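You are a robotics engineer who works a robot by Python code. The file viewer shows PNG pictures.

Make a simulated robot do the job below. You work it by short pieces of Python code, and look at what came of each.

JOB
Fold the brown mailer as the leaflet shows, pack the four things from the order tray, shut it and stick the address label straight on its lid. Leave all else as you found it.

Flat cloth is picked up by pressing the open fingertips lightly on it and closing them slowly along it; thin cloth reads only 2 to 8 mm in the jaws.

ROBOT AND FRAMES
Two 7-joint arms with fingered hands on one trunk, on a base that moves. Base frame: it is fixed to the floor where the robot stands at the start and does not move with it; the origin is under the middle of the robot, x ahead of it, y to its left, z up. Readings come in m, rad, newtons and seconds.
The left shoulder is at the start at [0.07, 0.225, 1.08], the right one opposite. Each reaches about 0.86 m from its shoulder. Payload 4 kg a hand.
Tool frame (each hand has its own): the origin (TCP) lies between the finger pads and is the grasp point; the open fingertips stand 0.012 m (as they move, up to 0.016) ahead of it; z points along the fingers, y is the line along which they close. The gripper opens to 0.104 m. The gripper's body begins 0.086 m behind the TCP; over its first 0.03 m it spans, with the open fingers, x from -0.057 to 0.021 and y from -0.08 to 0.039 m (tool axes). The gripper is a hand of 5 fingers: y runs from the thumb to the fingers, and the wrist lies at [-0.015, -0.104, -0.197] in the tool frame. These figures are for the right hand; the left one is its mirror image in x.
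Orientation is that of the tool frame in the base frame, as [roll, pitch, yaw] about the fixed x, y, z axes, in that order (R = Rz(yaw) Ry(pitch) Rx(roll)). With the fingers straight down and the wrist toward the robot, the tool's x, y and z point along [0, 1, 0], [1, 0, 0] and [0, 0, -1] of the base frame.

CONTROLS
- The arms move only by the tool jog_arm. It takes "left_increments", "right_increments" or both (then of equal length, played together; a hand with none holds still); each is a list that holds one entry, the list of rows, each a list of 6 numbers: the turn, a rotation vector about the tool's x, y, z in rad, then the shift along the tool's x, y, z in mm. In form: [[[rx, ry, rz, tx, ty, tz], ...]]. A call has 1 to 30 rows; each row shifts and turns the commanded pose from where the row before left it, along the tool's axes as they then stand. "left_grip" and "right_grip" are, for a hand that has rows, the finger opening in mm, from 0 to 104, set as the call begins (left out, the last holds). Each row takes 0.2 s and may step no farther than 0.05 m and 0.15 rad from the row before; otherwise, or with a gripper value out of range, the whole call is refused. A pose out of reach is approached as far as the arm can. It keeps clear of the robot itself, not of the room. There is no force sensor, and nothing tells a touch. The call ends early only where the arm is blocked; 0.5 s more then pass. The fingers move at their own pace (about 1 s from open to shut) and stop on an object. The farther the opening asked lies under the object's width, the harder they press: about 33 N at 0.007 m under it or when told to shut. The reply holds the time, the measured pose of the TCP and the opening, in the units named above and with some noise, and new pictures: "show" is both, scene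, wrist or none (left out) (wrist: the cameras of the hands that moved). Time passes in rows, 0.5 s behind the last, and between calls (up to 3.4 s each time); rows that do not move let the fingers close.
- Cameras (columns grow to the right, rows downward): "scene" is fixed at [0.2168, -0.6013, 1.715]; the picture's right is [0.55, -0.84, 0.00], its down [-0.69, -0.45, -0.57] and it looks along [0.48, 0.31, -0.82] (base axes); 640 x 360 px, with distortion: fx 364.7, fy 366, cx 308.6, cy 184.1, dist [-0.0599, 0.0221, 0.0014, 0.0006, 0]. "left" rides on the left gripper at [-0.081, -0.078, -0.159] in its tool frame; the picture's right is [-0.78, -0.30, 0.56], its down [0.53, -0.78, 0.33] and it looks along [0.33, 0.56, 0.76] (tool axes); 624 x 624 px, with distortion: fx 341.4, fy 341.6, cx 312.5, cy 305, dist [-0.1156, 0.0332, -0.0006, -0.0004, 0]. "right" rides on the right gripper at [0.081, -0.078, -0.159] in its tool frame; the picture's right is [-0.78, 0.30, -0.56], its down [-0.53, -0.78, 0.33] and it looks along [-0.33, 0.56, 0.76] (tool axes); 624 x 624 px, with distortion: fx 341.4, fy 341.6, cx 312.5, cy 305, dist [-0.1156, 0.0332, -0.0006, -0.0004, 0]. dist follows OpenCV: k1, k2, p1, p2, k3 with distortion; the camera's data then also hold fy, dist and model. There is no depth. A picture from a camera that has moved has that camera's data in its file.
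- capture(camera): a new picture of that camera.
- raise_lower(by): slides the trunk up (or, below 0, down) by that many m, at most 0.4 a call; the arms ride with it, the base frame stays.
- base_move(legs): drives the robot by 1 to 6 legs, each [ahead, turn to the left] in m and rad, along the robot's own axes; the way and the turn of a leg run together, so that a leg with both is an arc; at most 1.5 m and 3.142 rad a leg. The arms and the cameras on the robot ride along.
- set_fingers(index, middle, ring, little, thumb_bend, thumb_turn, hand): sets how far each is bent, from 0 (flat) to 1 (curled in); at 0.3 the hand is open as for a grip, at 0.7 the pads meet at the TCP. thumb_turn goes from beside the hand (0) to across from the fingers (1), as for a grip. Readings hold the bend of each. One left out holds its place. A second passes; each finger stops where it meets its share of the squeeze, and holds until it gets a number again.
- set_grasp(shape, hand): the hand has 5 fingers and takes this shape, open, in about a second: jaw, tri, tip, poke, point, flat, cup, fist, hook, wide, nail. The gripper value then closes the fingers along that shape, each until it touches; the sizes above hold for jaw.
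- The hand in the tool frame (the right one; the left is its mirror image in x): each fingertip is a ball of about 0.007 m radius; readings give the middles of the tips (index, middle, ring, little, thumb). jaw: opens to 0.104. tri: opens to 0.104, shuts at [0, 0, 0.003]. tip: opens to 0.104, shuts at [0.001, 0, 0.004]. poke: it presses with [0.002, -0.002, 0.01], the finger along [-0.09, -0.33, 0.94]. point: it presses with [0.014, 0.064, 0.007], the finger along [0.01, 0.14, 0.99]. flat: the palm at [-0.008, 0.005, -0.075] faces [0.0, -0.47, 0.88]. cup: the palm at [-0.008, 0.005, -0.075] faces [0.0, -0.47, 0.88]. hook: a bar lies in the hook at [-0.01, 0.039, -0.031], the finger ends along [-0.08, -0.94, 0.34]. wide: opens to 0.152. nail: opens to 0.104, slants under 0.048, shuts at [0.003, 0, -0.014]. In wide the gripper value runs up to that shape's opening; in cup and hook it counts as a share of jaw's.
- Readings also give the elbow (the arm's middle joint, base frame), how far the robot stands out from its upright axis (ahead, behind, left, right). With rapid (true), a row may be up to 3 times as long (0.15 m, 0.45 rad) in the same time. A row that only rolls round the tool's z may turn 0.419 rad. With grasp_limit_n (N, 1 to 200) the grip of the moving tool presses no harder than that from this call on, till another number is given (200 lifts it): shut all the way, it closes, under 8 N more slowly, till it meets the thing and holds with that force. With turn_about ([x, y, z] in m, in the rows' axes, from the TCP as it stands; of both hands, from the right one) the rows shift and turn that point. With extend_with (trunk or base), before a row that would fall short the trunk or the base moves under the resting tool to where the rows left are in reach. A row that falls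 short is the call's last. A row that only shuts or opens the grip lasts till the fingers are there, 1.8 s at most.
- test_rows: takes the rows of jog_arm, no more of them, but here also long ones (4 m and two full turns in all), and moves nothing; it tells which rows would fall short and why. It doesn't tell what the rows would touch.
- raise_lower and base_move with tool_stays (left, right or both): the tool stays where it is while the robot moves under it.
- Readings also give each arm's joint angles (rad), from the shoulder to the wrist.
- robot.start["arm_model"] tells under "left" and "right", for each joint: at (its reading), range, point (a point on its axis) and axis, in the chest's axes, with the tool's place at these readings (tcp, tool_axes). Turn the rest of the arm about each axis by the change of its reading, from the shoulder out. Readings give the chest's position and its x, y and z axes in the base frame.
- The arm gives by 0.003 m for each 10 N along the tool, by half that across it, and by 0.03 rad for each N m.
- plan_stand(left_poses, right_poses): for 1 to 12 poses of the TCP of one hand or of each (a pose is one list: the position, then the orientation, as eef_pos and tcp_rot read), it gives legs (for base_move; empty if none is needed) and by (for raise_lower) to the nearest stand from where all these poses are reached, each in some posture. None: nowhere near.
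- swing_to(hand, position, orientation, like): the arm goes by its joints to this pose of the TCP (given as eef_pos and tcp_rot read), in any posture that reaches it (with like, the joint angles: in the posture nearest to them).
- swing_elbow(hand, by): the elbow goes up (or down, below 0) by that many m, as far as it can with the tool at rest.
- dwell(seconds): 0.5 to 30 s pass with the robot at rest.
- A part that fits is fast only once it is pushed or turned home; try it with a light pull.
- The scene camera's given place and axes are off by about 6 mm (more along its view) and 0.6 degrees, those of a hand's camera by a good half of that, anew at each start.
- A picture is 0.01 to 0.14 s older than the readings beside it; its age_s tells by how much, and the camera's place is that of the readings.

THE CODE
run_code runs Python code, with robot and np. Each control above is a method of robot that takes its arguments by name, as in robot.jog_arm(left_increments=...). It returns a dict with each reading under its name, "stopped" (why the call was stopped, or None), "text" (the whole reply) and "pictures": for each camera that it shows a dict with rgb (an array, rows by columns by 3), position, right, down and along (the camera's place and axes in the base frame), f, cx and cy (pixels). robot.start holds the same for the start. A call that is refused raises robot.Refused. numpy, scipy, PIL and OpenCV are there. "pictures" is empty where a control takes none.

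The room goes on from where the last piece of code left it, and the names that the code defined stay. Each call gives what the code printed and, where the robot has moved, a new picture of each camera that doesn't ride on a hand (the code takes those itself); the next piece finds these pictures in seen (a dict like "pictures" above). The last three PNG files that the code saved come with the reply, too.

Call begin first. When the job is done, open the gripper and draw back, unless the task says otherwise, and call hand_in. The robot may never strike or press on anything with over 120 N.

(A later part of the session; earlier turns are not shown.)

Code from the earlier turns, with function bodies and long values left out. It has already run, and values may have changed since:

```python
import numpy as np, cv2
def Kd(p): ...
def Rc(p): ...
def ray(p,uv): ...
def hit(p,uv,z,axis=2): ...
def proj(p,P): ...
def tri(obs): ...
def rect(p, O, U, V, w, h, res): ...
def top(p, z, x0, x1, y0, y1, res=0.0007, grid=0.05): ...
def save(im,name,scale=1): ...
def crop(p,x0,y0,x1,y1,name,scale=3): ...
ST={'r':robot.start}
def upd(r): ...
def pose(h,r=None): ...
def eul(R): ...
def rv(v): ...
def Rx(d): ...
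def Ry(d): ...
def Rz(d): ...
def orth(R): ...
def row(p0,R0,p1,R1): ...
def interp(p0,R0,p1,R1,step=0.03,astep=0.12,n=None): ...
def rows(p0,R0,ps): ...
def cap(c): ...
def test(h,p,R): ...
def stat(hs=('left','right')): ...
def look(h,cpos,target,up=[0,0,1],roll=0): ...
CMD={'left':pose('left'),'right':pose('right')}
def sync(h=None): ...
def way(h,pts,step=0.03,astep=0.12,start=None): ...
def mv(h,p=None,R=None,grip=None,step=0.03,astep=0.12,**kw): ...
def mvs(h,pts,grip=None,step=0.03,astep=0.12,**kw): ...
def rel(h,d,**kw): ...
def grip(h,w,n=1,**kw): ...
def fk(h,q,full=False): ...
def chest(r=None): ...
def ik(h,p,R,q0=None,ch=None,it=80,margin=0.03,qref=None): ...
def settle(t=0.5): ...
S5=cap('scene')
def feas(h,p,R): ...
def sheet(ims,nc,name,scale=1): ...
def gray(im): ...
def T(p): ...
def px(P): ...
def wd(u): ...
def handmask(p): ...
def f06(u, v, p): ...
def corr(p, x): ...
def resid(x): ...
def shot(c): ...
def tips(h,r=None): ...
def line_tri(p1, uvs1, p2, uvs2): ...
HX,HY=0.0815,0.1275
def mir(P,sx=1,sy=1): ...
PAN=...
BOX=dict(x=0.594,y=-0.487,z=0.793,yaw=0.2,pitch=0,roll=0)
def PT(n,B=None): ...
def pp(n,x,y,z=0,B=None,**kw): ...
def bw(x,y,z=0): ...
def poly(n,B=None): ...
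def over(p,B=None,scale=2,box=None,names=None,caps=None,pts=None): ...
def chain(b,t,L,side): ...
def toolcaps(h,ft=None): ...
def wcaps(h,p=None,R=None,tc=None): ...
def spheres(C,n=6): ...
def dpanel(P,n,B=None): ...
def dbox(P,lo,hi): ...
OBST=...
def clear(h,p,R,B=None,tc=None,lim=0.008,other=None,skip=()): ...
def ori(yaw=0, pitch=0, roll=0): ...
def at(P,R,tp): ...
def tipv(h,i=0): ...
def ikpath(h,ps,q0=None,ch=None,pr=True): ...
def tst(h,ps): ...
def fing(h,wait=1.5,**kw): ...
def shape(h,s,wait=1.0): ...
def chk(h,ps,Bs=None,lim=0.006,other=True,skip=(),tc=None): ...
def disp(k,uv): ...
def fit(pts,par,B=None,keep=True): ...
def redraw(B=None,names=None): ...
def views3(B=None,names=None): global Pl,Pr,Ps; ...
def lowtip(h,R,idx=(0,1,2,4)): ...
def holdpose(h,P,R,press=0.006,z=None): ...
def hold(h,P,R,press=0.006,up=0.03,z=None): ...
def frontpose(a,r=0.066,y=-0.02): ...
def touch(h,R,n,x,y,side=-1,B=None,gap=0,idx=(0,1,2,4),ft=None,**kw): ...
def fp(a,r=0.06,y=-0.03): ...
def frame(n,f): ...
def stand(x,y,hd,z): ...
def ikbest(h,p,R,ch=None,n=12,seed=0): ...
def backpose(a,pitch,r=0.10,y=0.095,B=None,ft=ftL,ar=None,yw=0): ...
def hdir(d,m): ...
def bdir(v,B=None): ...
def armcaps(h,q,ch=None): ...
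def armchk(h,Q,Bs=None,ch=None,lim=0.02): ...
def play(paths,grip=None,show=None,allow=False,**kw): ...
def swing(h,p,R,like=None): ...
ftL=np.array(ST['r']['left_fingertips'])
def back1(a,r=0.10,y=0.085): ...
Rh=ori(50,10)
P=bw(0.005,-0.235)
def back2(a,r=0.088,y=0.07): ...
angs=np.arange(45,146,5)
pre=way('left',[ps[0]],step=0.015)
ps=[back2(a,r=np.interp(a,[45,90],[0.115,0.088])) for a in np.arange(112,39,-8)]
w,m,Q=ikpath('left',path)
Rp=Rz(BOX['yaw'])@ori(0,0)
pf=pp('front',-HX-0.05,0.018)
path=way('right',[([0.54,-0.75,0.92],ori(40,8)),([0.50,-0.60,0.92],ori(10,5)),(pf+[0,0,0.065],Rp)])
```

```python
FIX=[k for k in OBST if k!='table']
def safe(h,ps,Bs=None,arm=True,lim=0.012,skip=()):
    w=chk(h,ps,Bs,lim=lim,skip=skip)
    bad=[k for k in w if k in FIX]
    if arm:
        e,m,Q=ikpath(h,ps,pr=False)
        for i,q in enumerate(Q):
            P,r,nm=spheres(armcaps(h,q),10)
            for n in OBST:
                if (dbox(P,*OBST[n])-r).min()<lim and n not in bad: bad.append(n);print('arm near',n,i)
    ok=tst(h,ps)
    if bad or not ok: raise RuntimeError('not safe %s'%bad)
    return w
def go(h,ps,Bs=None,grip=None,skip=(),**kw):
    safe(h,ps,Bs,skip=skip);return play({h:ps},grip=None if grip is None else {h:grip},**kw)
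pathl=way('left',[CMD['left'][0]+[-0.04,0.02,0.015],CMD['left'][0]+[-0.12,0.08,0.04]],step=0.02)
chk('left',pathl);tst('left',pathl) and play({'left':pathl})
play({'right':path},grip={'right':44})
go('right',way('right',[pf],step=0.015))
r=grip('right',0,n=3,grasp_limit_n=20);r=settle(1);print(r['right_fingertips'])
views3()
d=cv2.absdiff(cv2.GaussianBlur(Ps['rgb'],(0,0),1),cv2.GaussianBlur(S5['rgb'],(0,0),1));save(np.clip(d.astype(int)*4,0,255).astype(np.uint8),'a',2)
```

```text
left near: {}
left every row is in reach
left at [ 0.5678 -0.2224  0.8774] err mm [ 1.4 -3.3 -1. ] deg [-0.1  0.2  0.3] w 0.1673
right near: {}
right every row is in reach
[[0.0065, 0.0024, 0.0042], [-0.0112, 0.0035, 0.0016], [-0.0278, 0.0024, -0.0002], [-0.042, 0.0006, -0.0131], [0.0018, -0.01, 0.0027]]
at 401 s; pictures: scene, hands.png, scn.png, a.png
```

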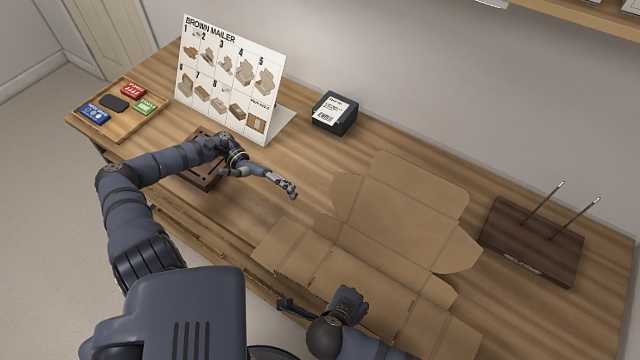

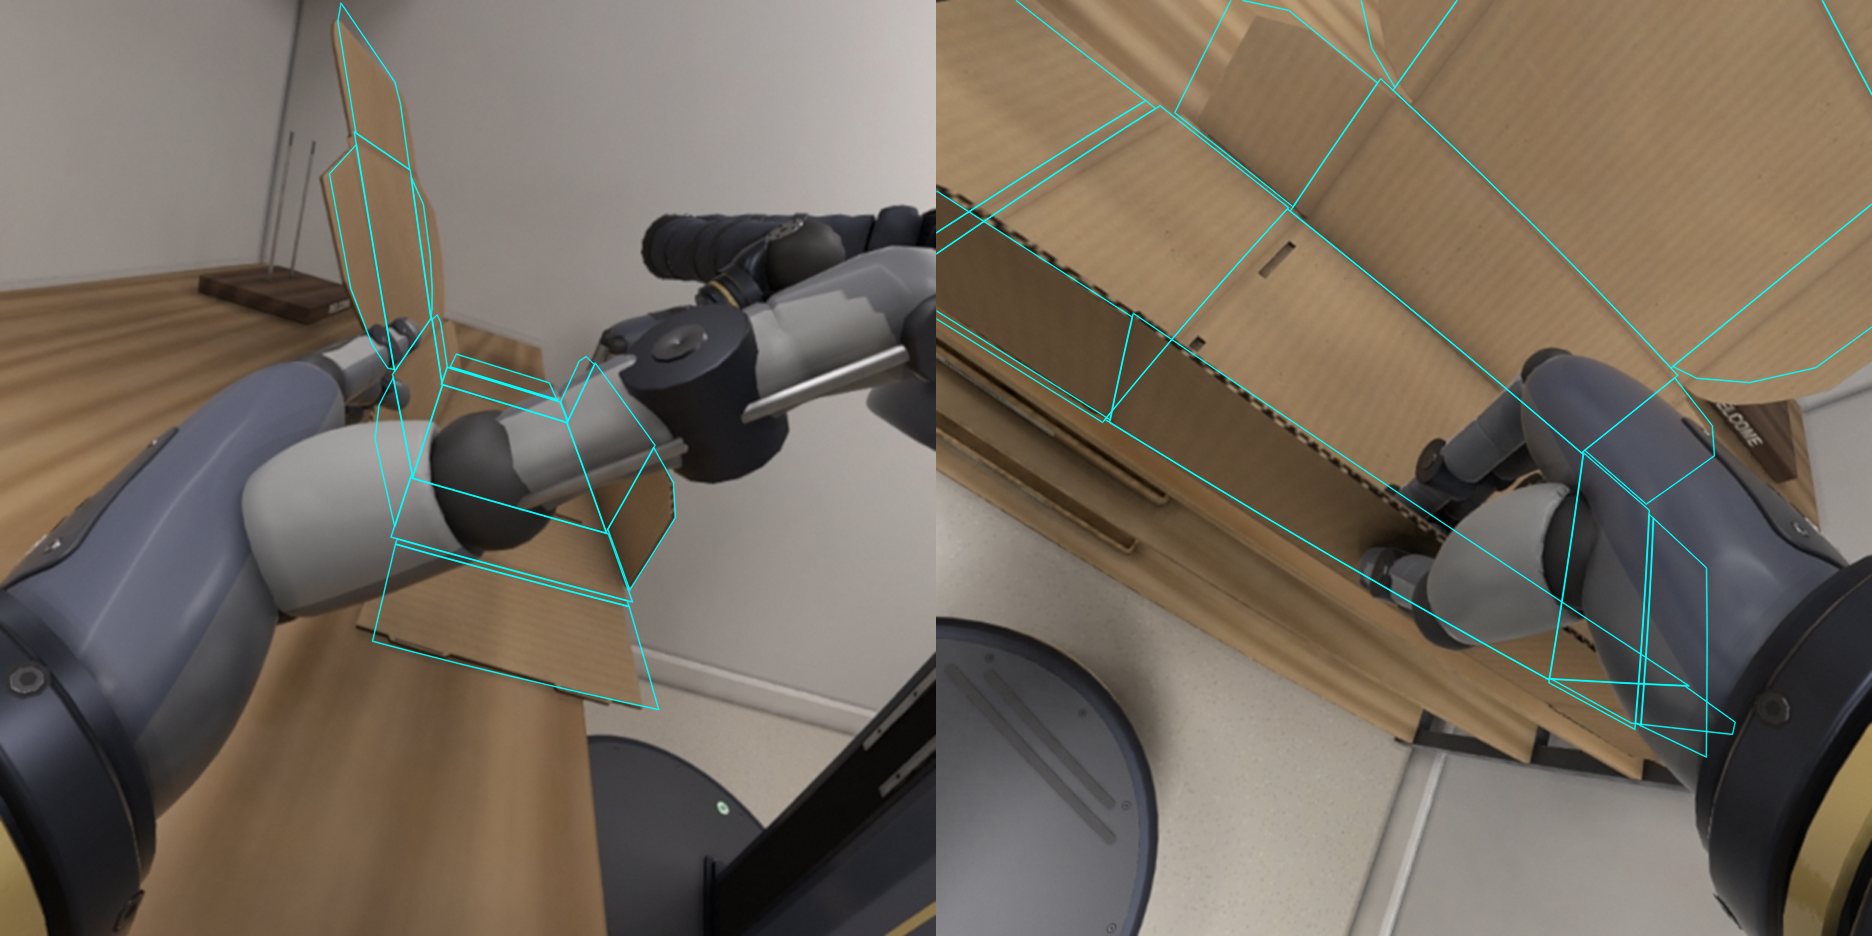

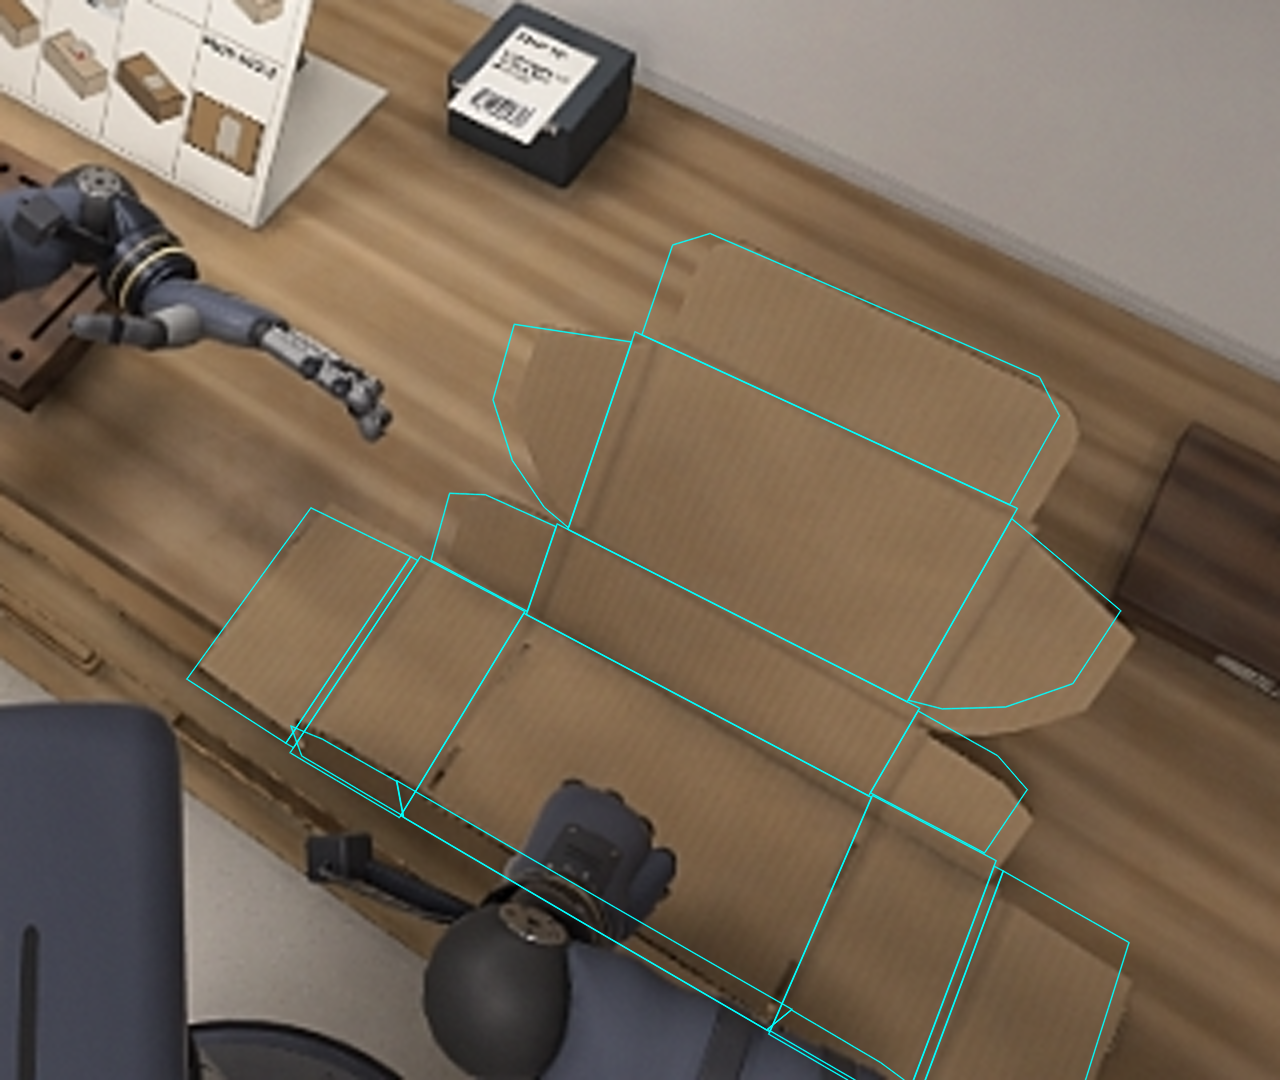

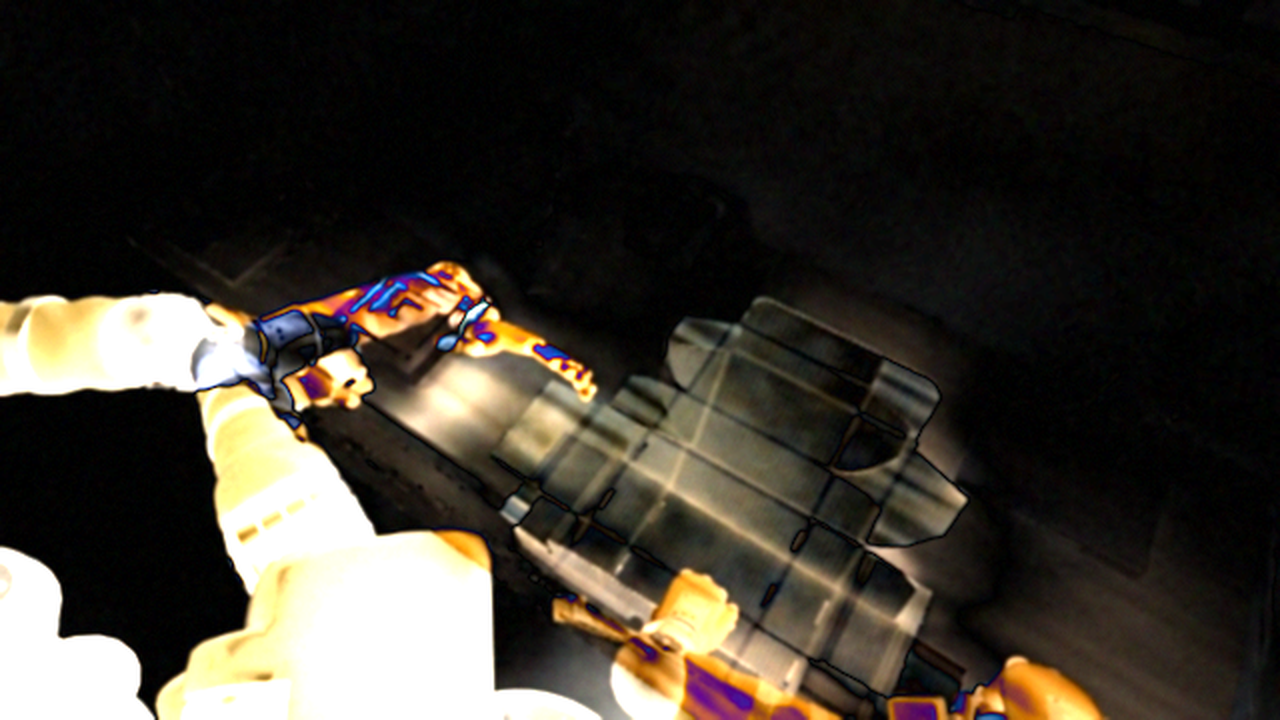

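```python
p0=CMD['right'][0].copy()
go('right',way('right',[p0+[0,0,0.004],(p0+[0.062,0.048,0.004],Rz(3)@Rp),p0+[0.062,0.048,0.0]],step=0.006,astep=0.02),skip=list(PAN))
settle();BOX.update(x=0.592,y=-0.507,yaw=0)
views3()
```

```text
right near: {}
right every row is in reach
at 405 s; pictures: scene, hands.png, scn.png
```

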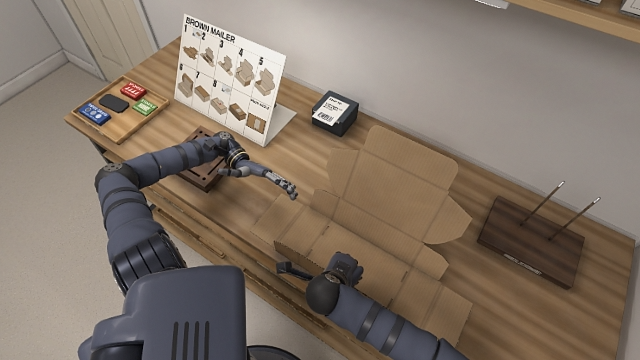

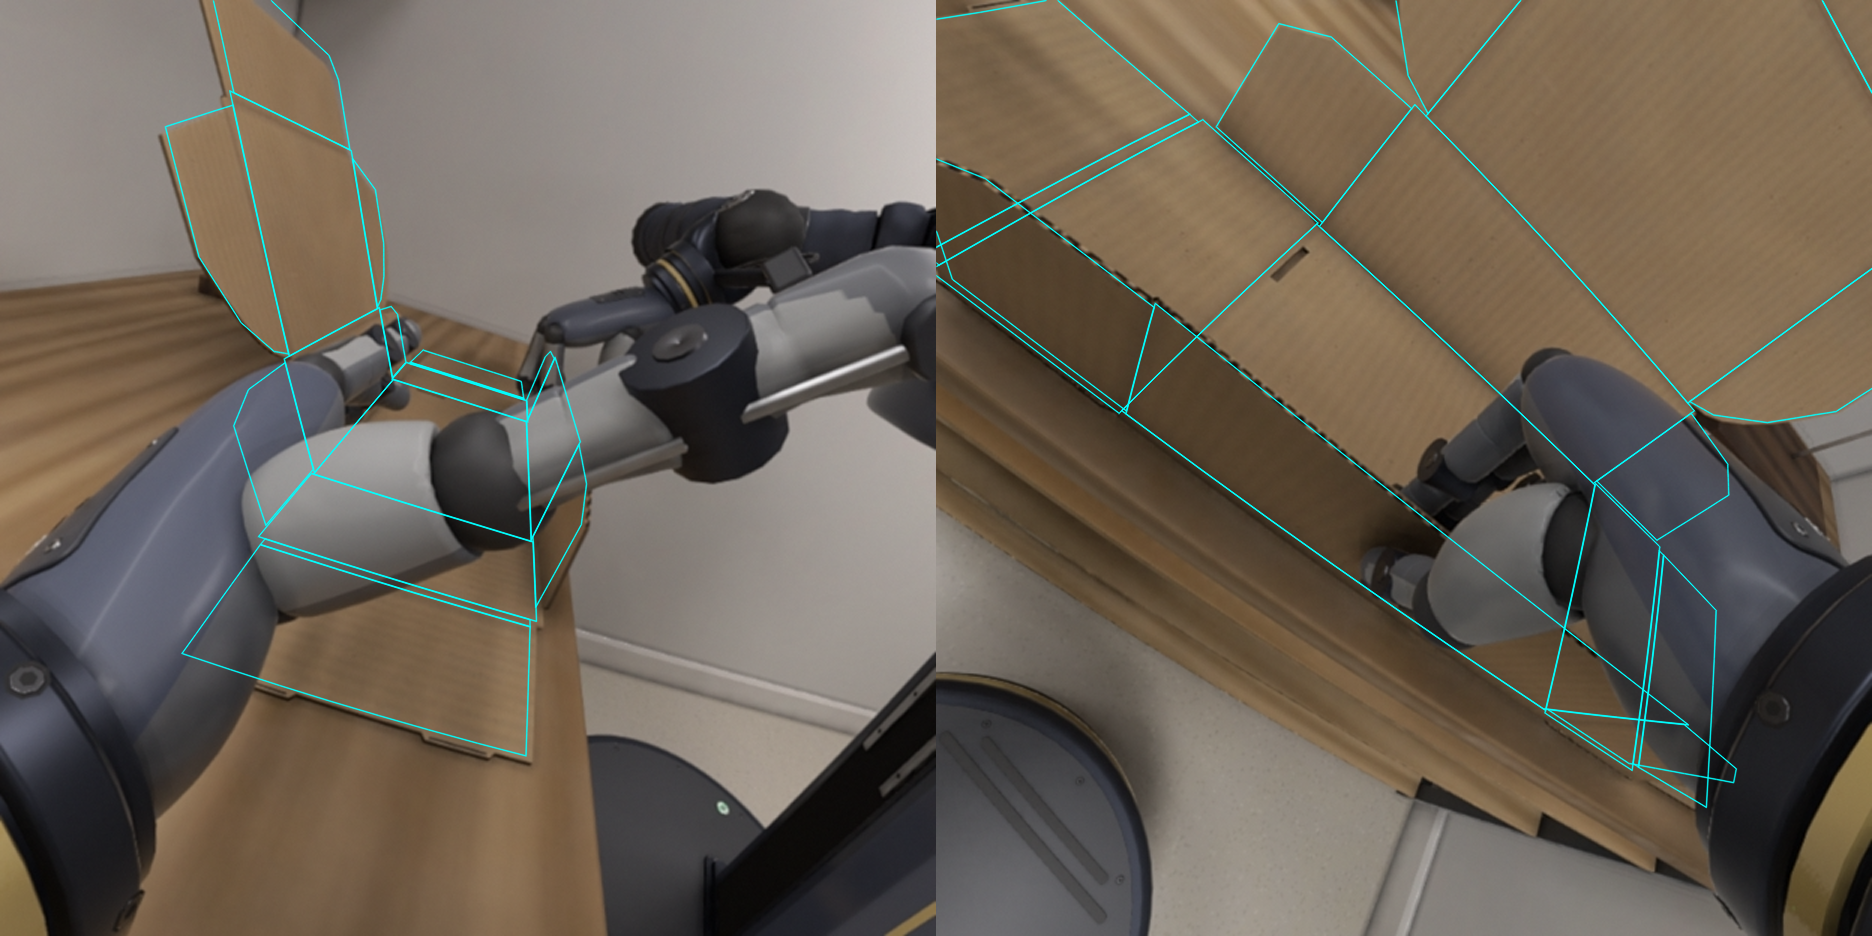

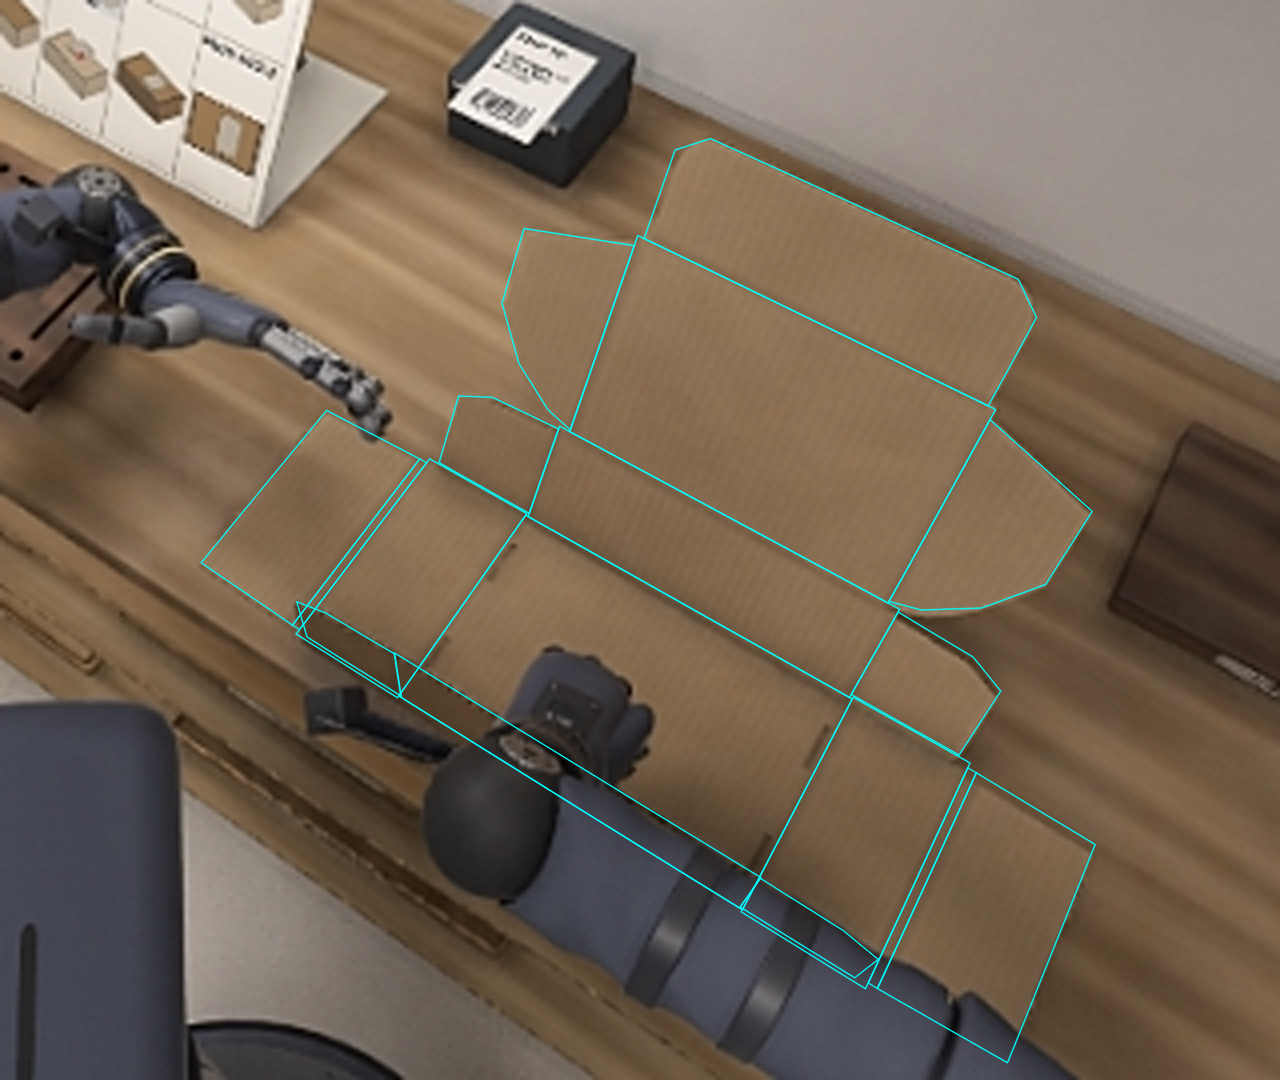

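```python
BOX.update(x=0.591,y=-0.506,back=65,lid=0,front=89)
grip('right',38,n=5,grasp_limit_n=200);r=settle(1);print(r['right_fingertips'])
Rh=ori(0,4);ftR=np.array(r['right_fingertips'])
P=bw(-0.060,0.065)-Rh@ftR[:2].mean(0);ph=holdpose('right',P,Rh,0)
path=way('right',[(ph+[0,0,0.045],Rh),ph+[0,0,0.004]],step=0.012)
print(clear('right',ph,Rh,dict(BOX,back=138,lid=3),lim=0.015))
go('right',path);mv('right',ph-[0,0,0.008],step=0.003);print(tips('right'))
fing('left',thumb_bend=0,thumb_turn=0,wait=0.5);ftL2=np.array(ST['r']['left_fingertips'])
def back2(a,r=0.088,y=0.07):
    b=dict(BOX,back=a,lid=0);ar=np.interp(a,[55,90,140],[115,98,140])
    Rp,t=PT('back',dict(b,back=ar));R=frame(-Rp[:,2],-Rp[:,1])@ori(0,np.interp(a,[55,90],[40,36]))
    return touch('left',R,'back',HX+r,y,B=b,idx=(0,1,2),ft=ftL2)
angs=np.arange(55,146,5);ps=[back2(a,r=np.interp(a,[55,90],[0.10,0.088])) for a in angs];Bs=[dict(BOX,back=max(a,65)) for a in angs]
Rq=Rz(15)@ps[0][1];tq=ftL2[1];Pq=ps[0][0]+ps[0][1]@tq
pre=way('left',[at(Pq+[0.012,0.13,0.0],Rq,tq),at(Pq+[0.005,0.06,0.0],Rz(8)@ps[0][1],tq),ps[0]],step=0.02)
safe('left',pre+ps,[BOX]*len(pre)+Bs)
```

```text
[[0.0051, 0.0263, 0.0032], [-0.0107, 0.026, 0.0043], [-0.028, 0.0272, 0.0001], [-0.0428, 0.0278, -0.012], [0.0002, -0.0266, 0.0037]]
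{'floor': ('f12', 3), 'front': ('palm', 5), 'lid': ('palm', 7), 'tuck': ('wrist', -1), 'table': ('t2', 4)}
right near: {'floor': ('f12', 7, 8), 'front': ('palm', 9, 8), 'table': ('t2', 7, 8)}
right every row is in reach
right at [ 0.505  -0.4383  0.8017] err mm [ 0.3 -0.1  3.2] deg [-0.2 -0.7  0.1] w 0.0374
[[ 0.5321 -0.4314  0.8015]
 [ 0.5313 -0.4492  0.801 ]
 [ 0.5322 -0.4662  0.8039]
 [ 0.5318 -0.481   0.8161]
 [ 0.4788 -0.4382  0.7958]]
left near: {'block': ('wrist', -3, 6), 'lid': ('f02', 0, 16), 'wL': ('palm', -2, 16), 'back': ('f12', 0, 21)}
left every row is in reach
Traceback (most recent call last):
  File "code67", line 17, in <module>
    safe('left',pre+ps,[BOX]*len(pre)+Bs)
    ~~~~^^^^^^^^^^^^^^^^^^^^^^^^^^^^^^^^^
  File "code65", line 13, in safe
    if bad or not ok: raise RuntimeError('not safe %s'%bad)
                      ^^^^^^^^^^^^^^^^^^^^^^^^^^^^^^^^^^^^^
RuntimeError: not safe ['block']
at 414 s; pictures: scene
```

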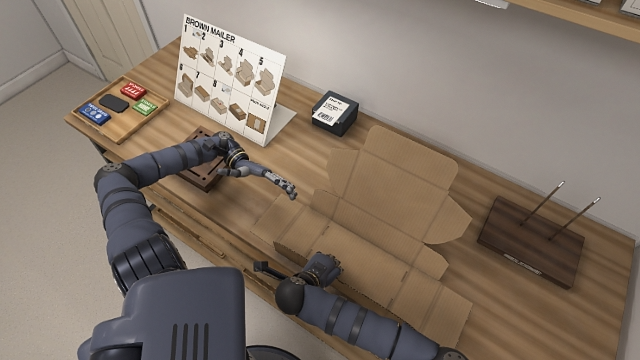

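```python
rel('right',[0,0,-0.002])
Rq=Rz(15)@Rx(5)@ps[0][1]
pre=way('left',[at(Pq+[0.012,0.13,0.015],Rq,tq),at(Pq+[0.01,0.06,0.0],Rz(8)@Rx(2)@ps[0][1],tq),ps[0]],step=0.02)
safe('left',pre+ps,[BOX]*len(pre)+Bs)
play({'left':pre+ps[:15]});settle()
print(tips('left'),tips('right')[:,2])
views3(dict(BOX,back=angs[14]-6,lid=3))
```

```text
right at [ 0.5051 -0.4381  0.802 ] err mm [0.4 0.1 5.5] deg [-0.2 -1.   0. ] w 0.0367
left near: {'lid': ('f02', 0, 16), 'wL': ('palm', -2, 16), 'back': ('f12', 0, 21)}
left every row is in reach
[[ 0.6296 -0.4347  0.8983]
 [ 0.637  -0.4402  0.8729]
 [ 0.6498 -0.4337  0.8578]
 [ 0.673  -0.4115  0.8467]
 [ 0.5529 -0.281   0.9578]] [0.7999 0.8005 0.8042 0.8163 0.7958]
at 422 s; pictures: scene, hands.png, scn.png
```

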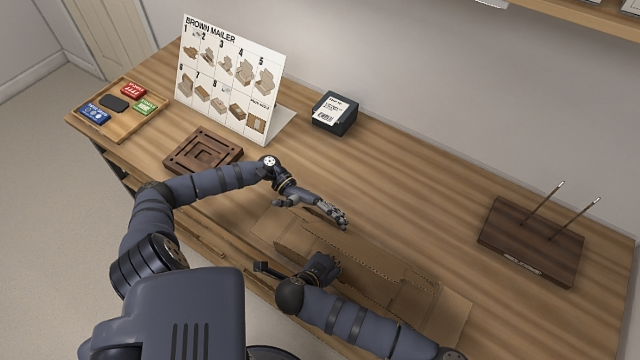

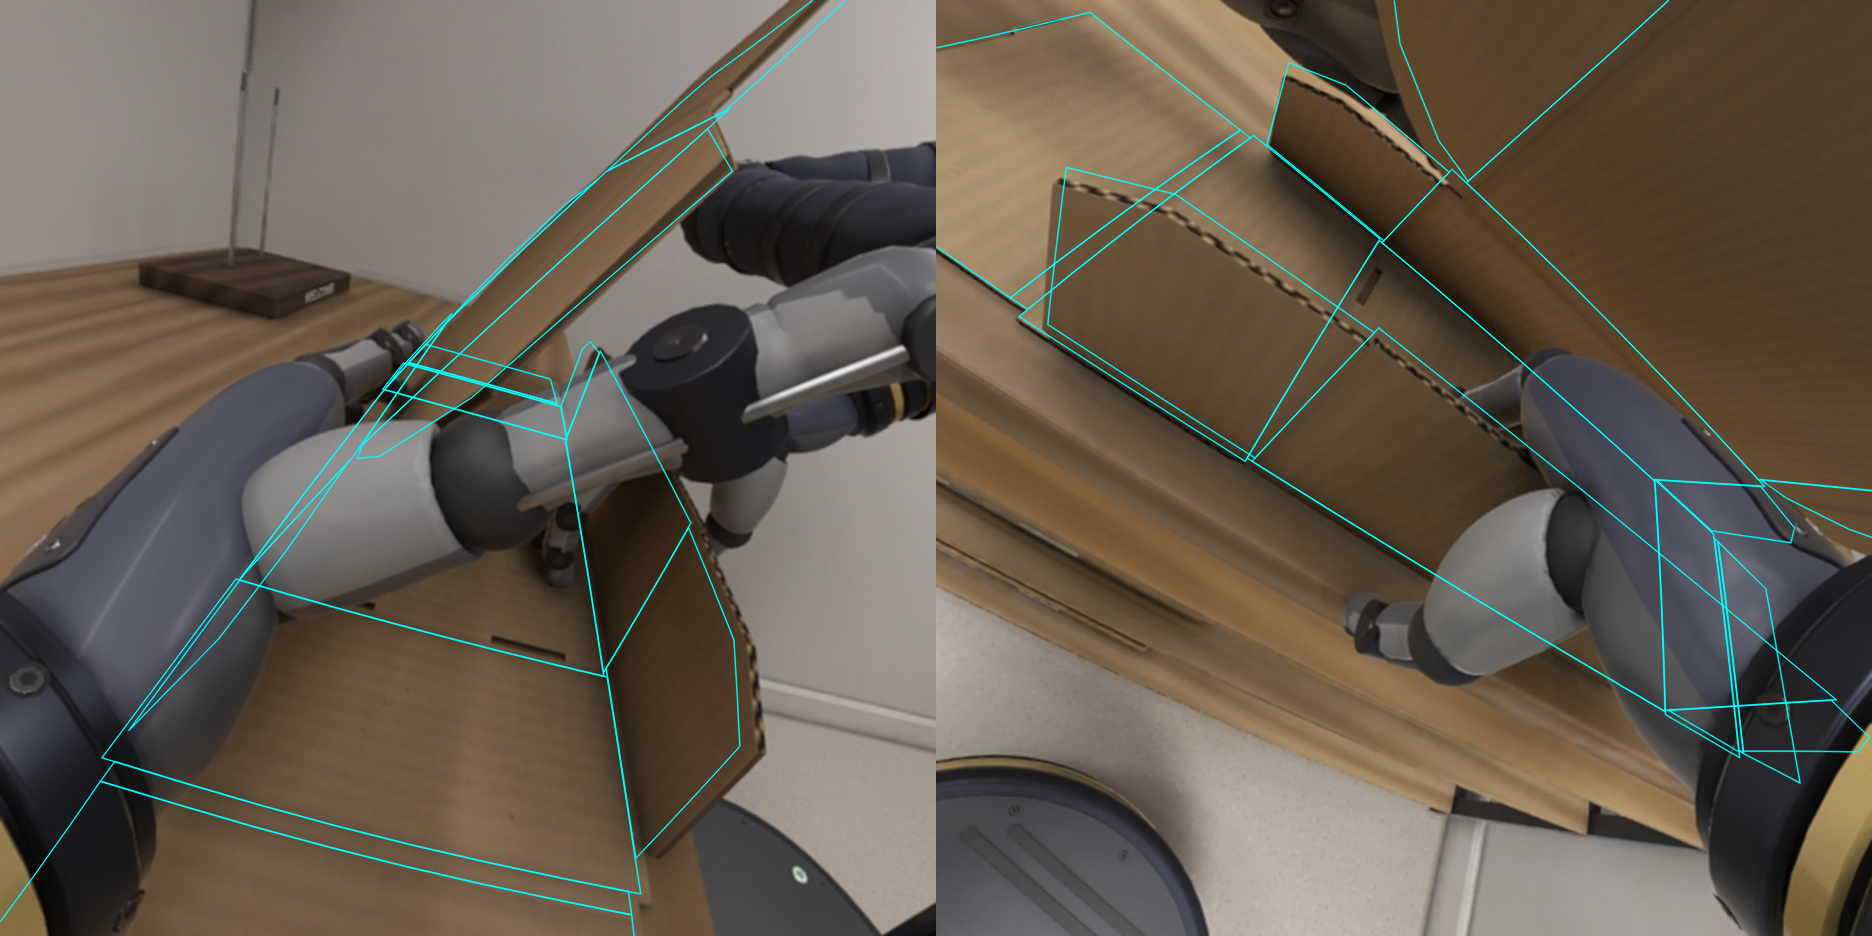

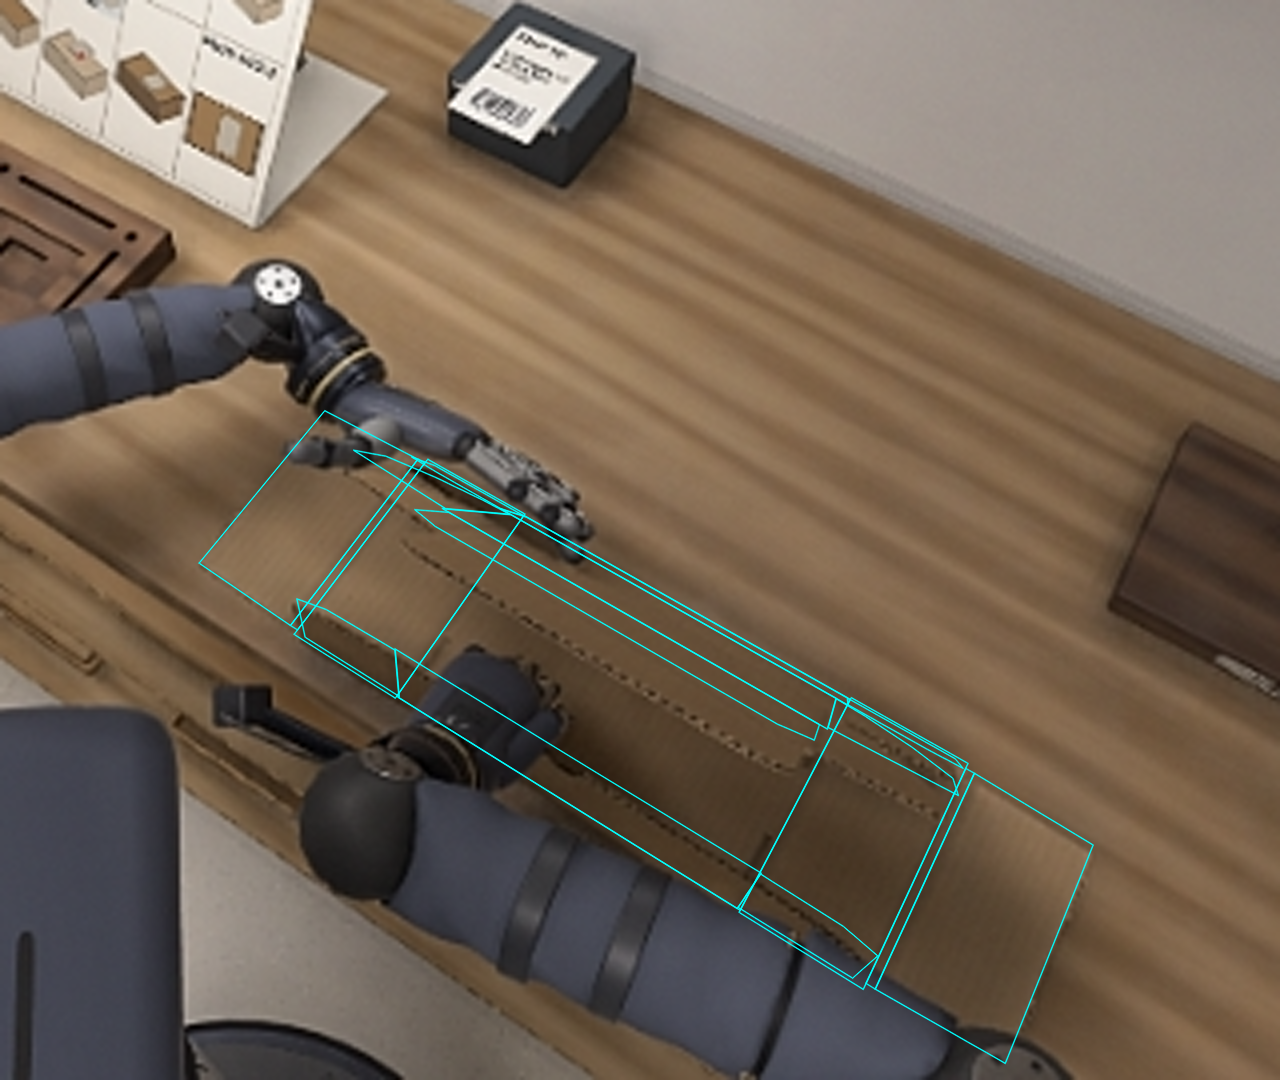

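```python
play({'left':[back2(a) for a in np.arange(128,143,2.8)]});settle()
views3(dict(BOX,back=139,lid=0));Ia=np.hstack([over(Pl,dict(BOX,back=139,lid=0),1.5),over(Pr,dict(BOX,back=139,lid=0),1.5)])
play({'left':[back2(a,r=np.interp(a,[55,90],[0.10,0.088])) for a in np.arange(136,67,-6)]});settle()
views3(dict(BOX,back=90,lid=0));save(Ia,'a')
```

```text
at 428 s; pictures: scene, hands.png, scn.png, a.png
```

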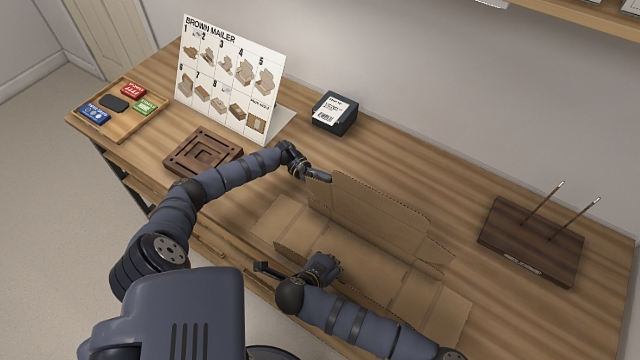

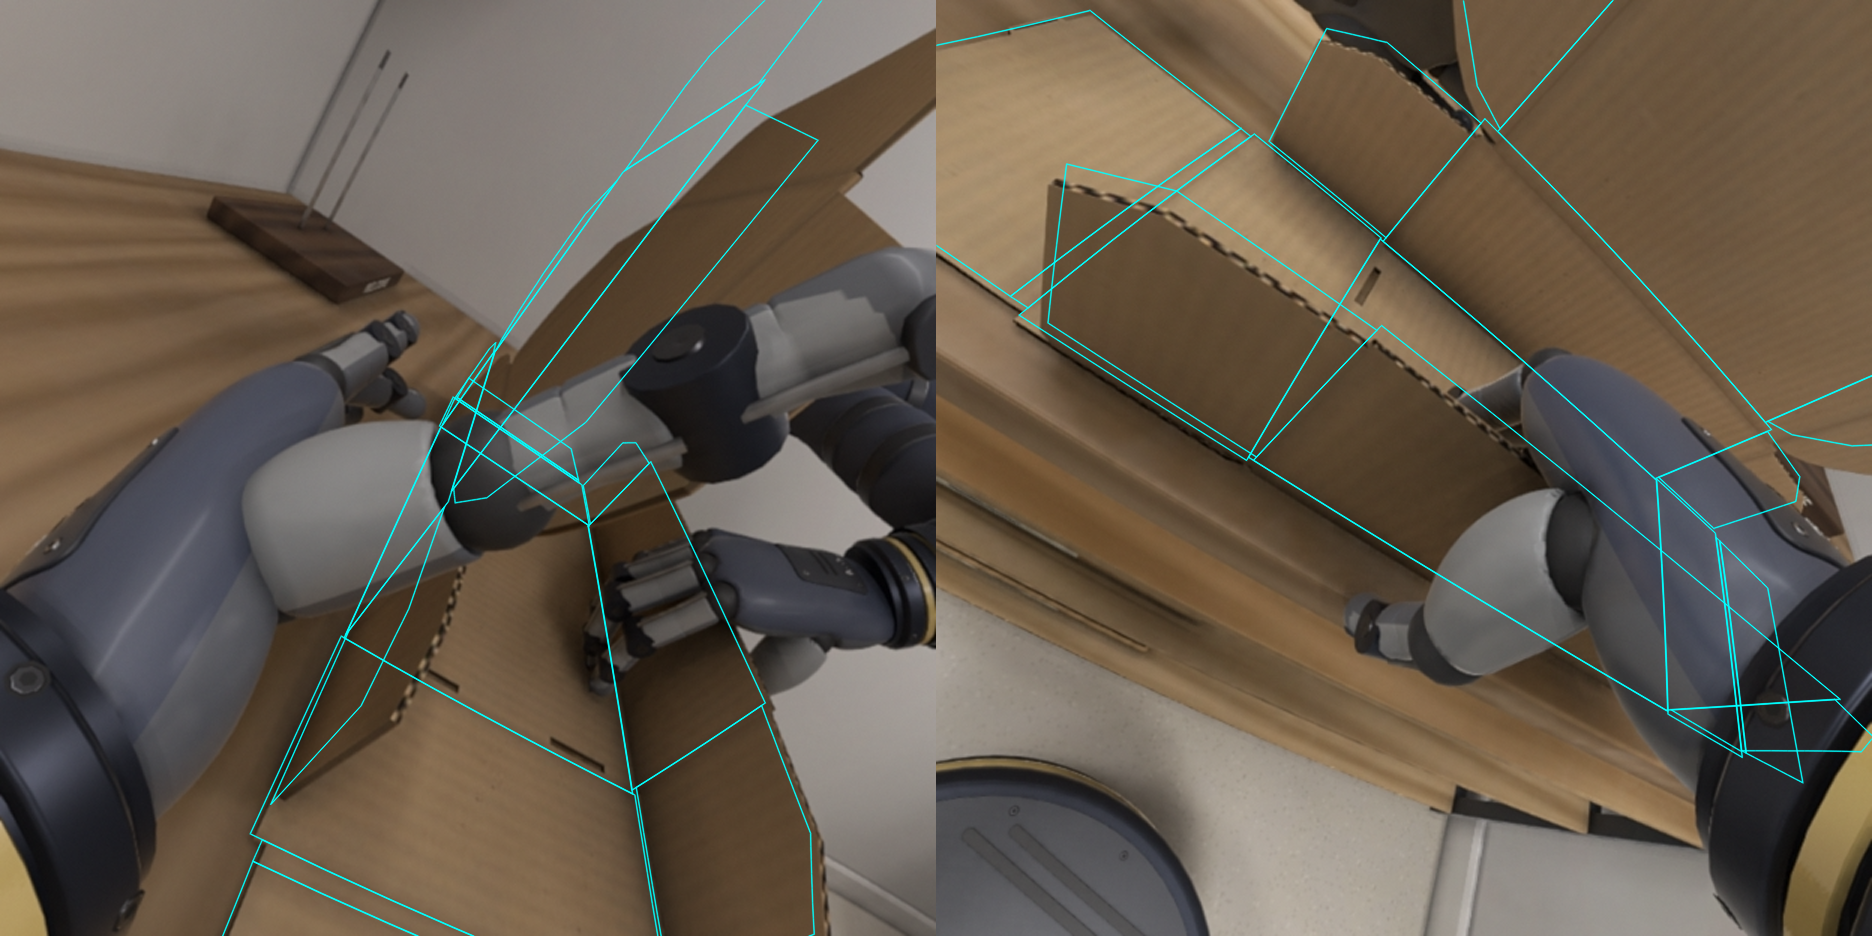

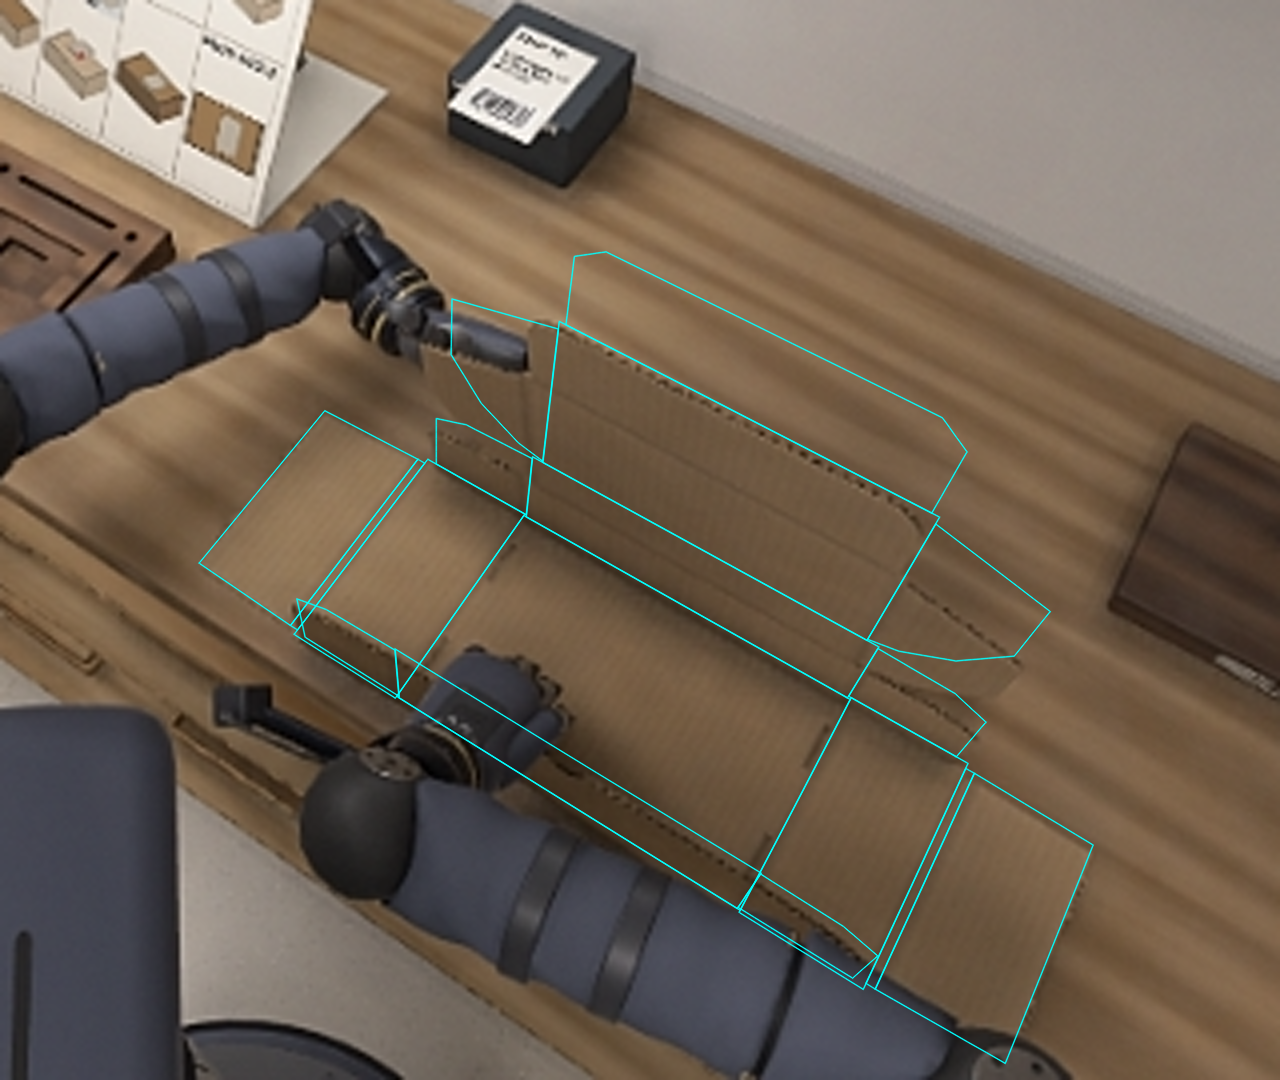

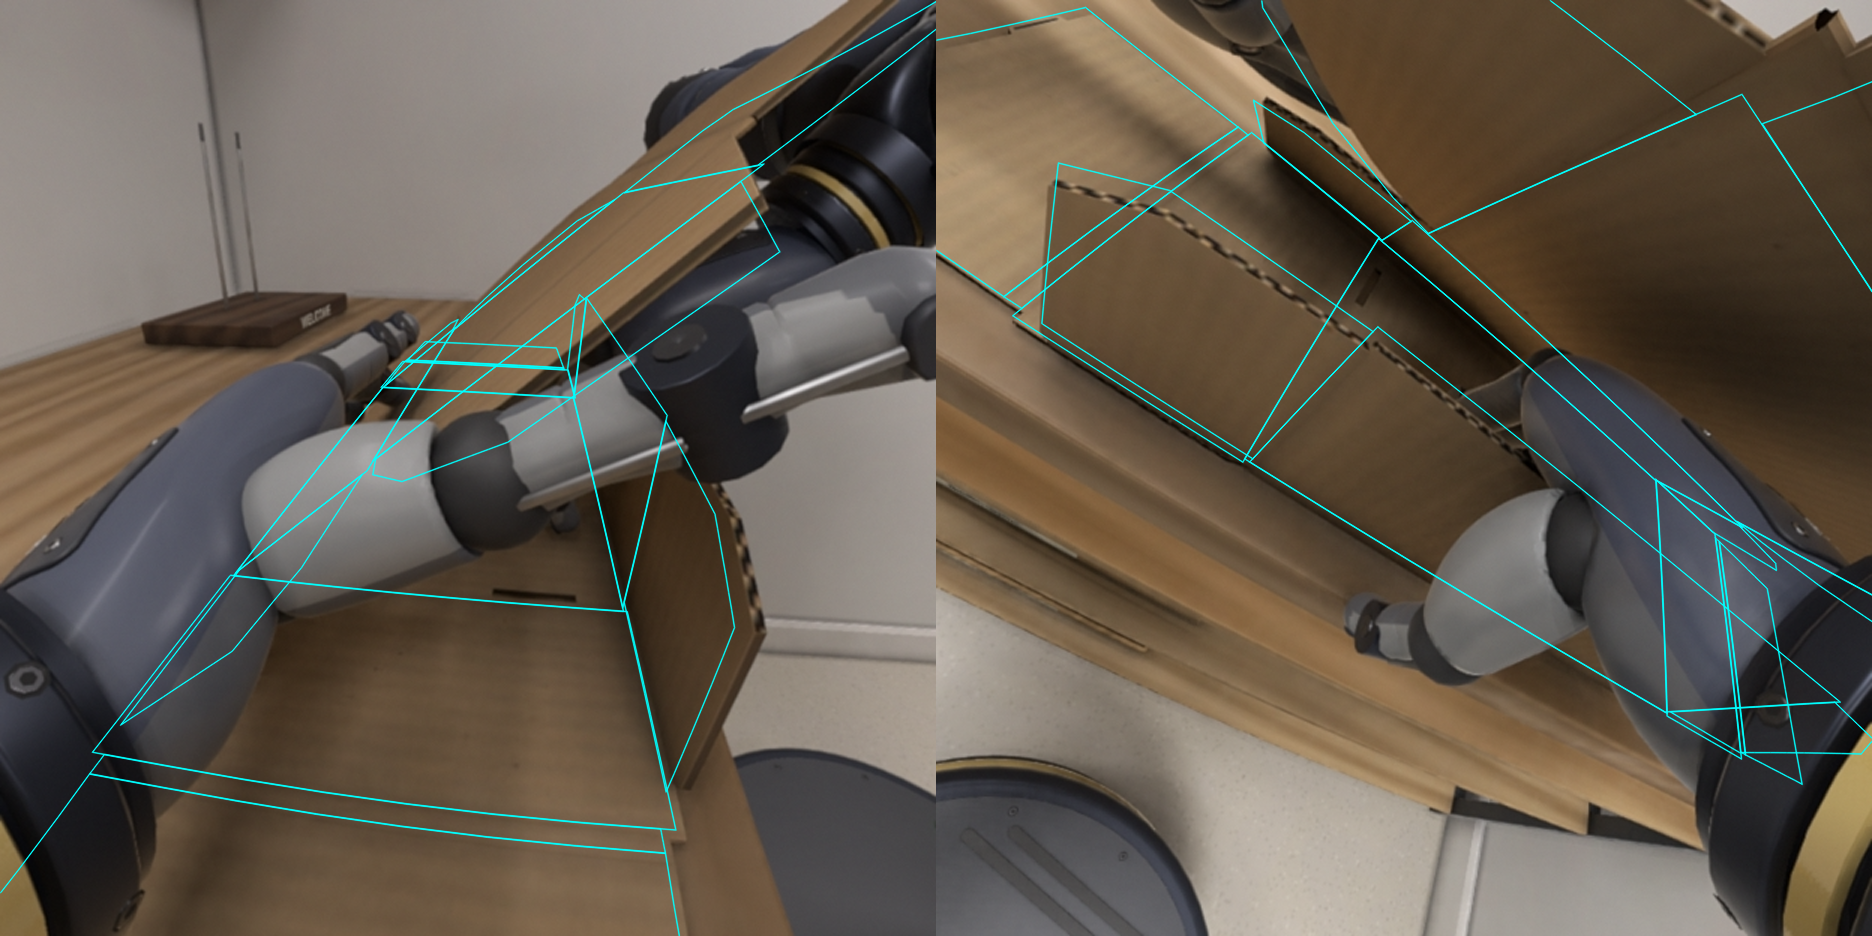

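```python
BOX.update(back=100,lid=1,front=87)
p0=CMD['left'][0].copy()
path=way('left',[(p0+[-0.005,0.07,0.02],Rz(8)@Rx(4)@CMD['left'][1]),(p0+[-0.03,0.13,0.05],Rz(12)@Rx(8)@CMD['left'][1]),at([0.60,-0.27,0.93],hdir([0.1,-1,-0.5],[0,0,-1]),ftL[0])],step=0.02)
go('left',path)
fing('left',index=0,middle=1,ring=1,little=1,thumb_bend=0.9,thumb_turn=0.85,wait=3);r=fing('left',index=0,wait=1);print(r['left_fingertips'],r['left_bend'])
views3()
```

```text
left near: {}
left every row is in reach
[[-0.0124, 0.0961, -0.0241], [0.0102, -0.0072, -0.0577], [0.0237, -0.0104, -0.0632], [0.0356, -0.0102, -0.0671], [-0.0174, 0.0245, -0.0173]] [0.0, 1.0, 1.0, 1.0, 0.95, 0.87]
at 439 s; pictures: scene, hands.png, scn.png
```

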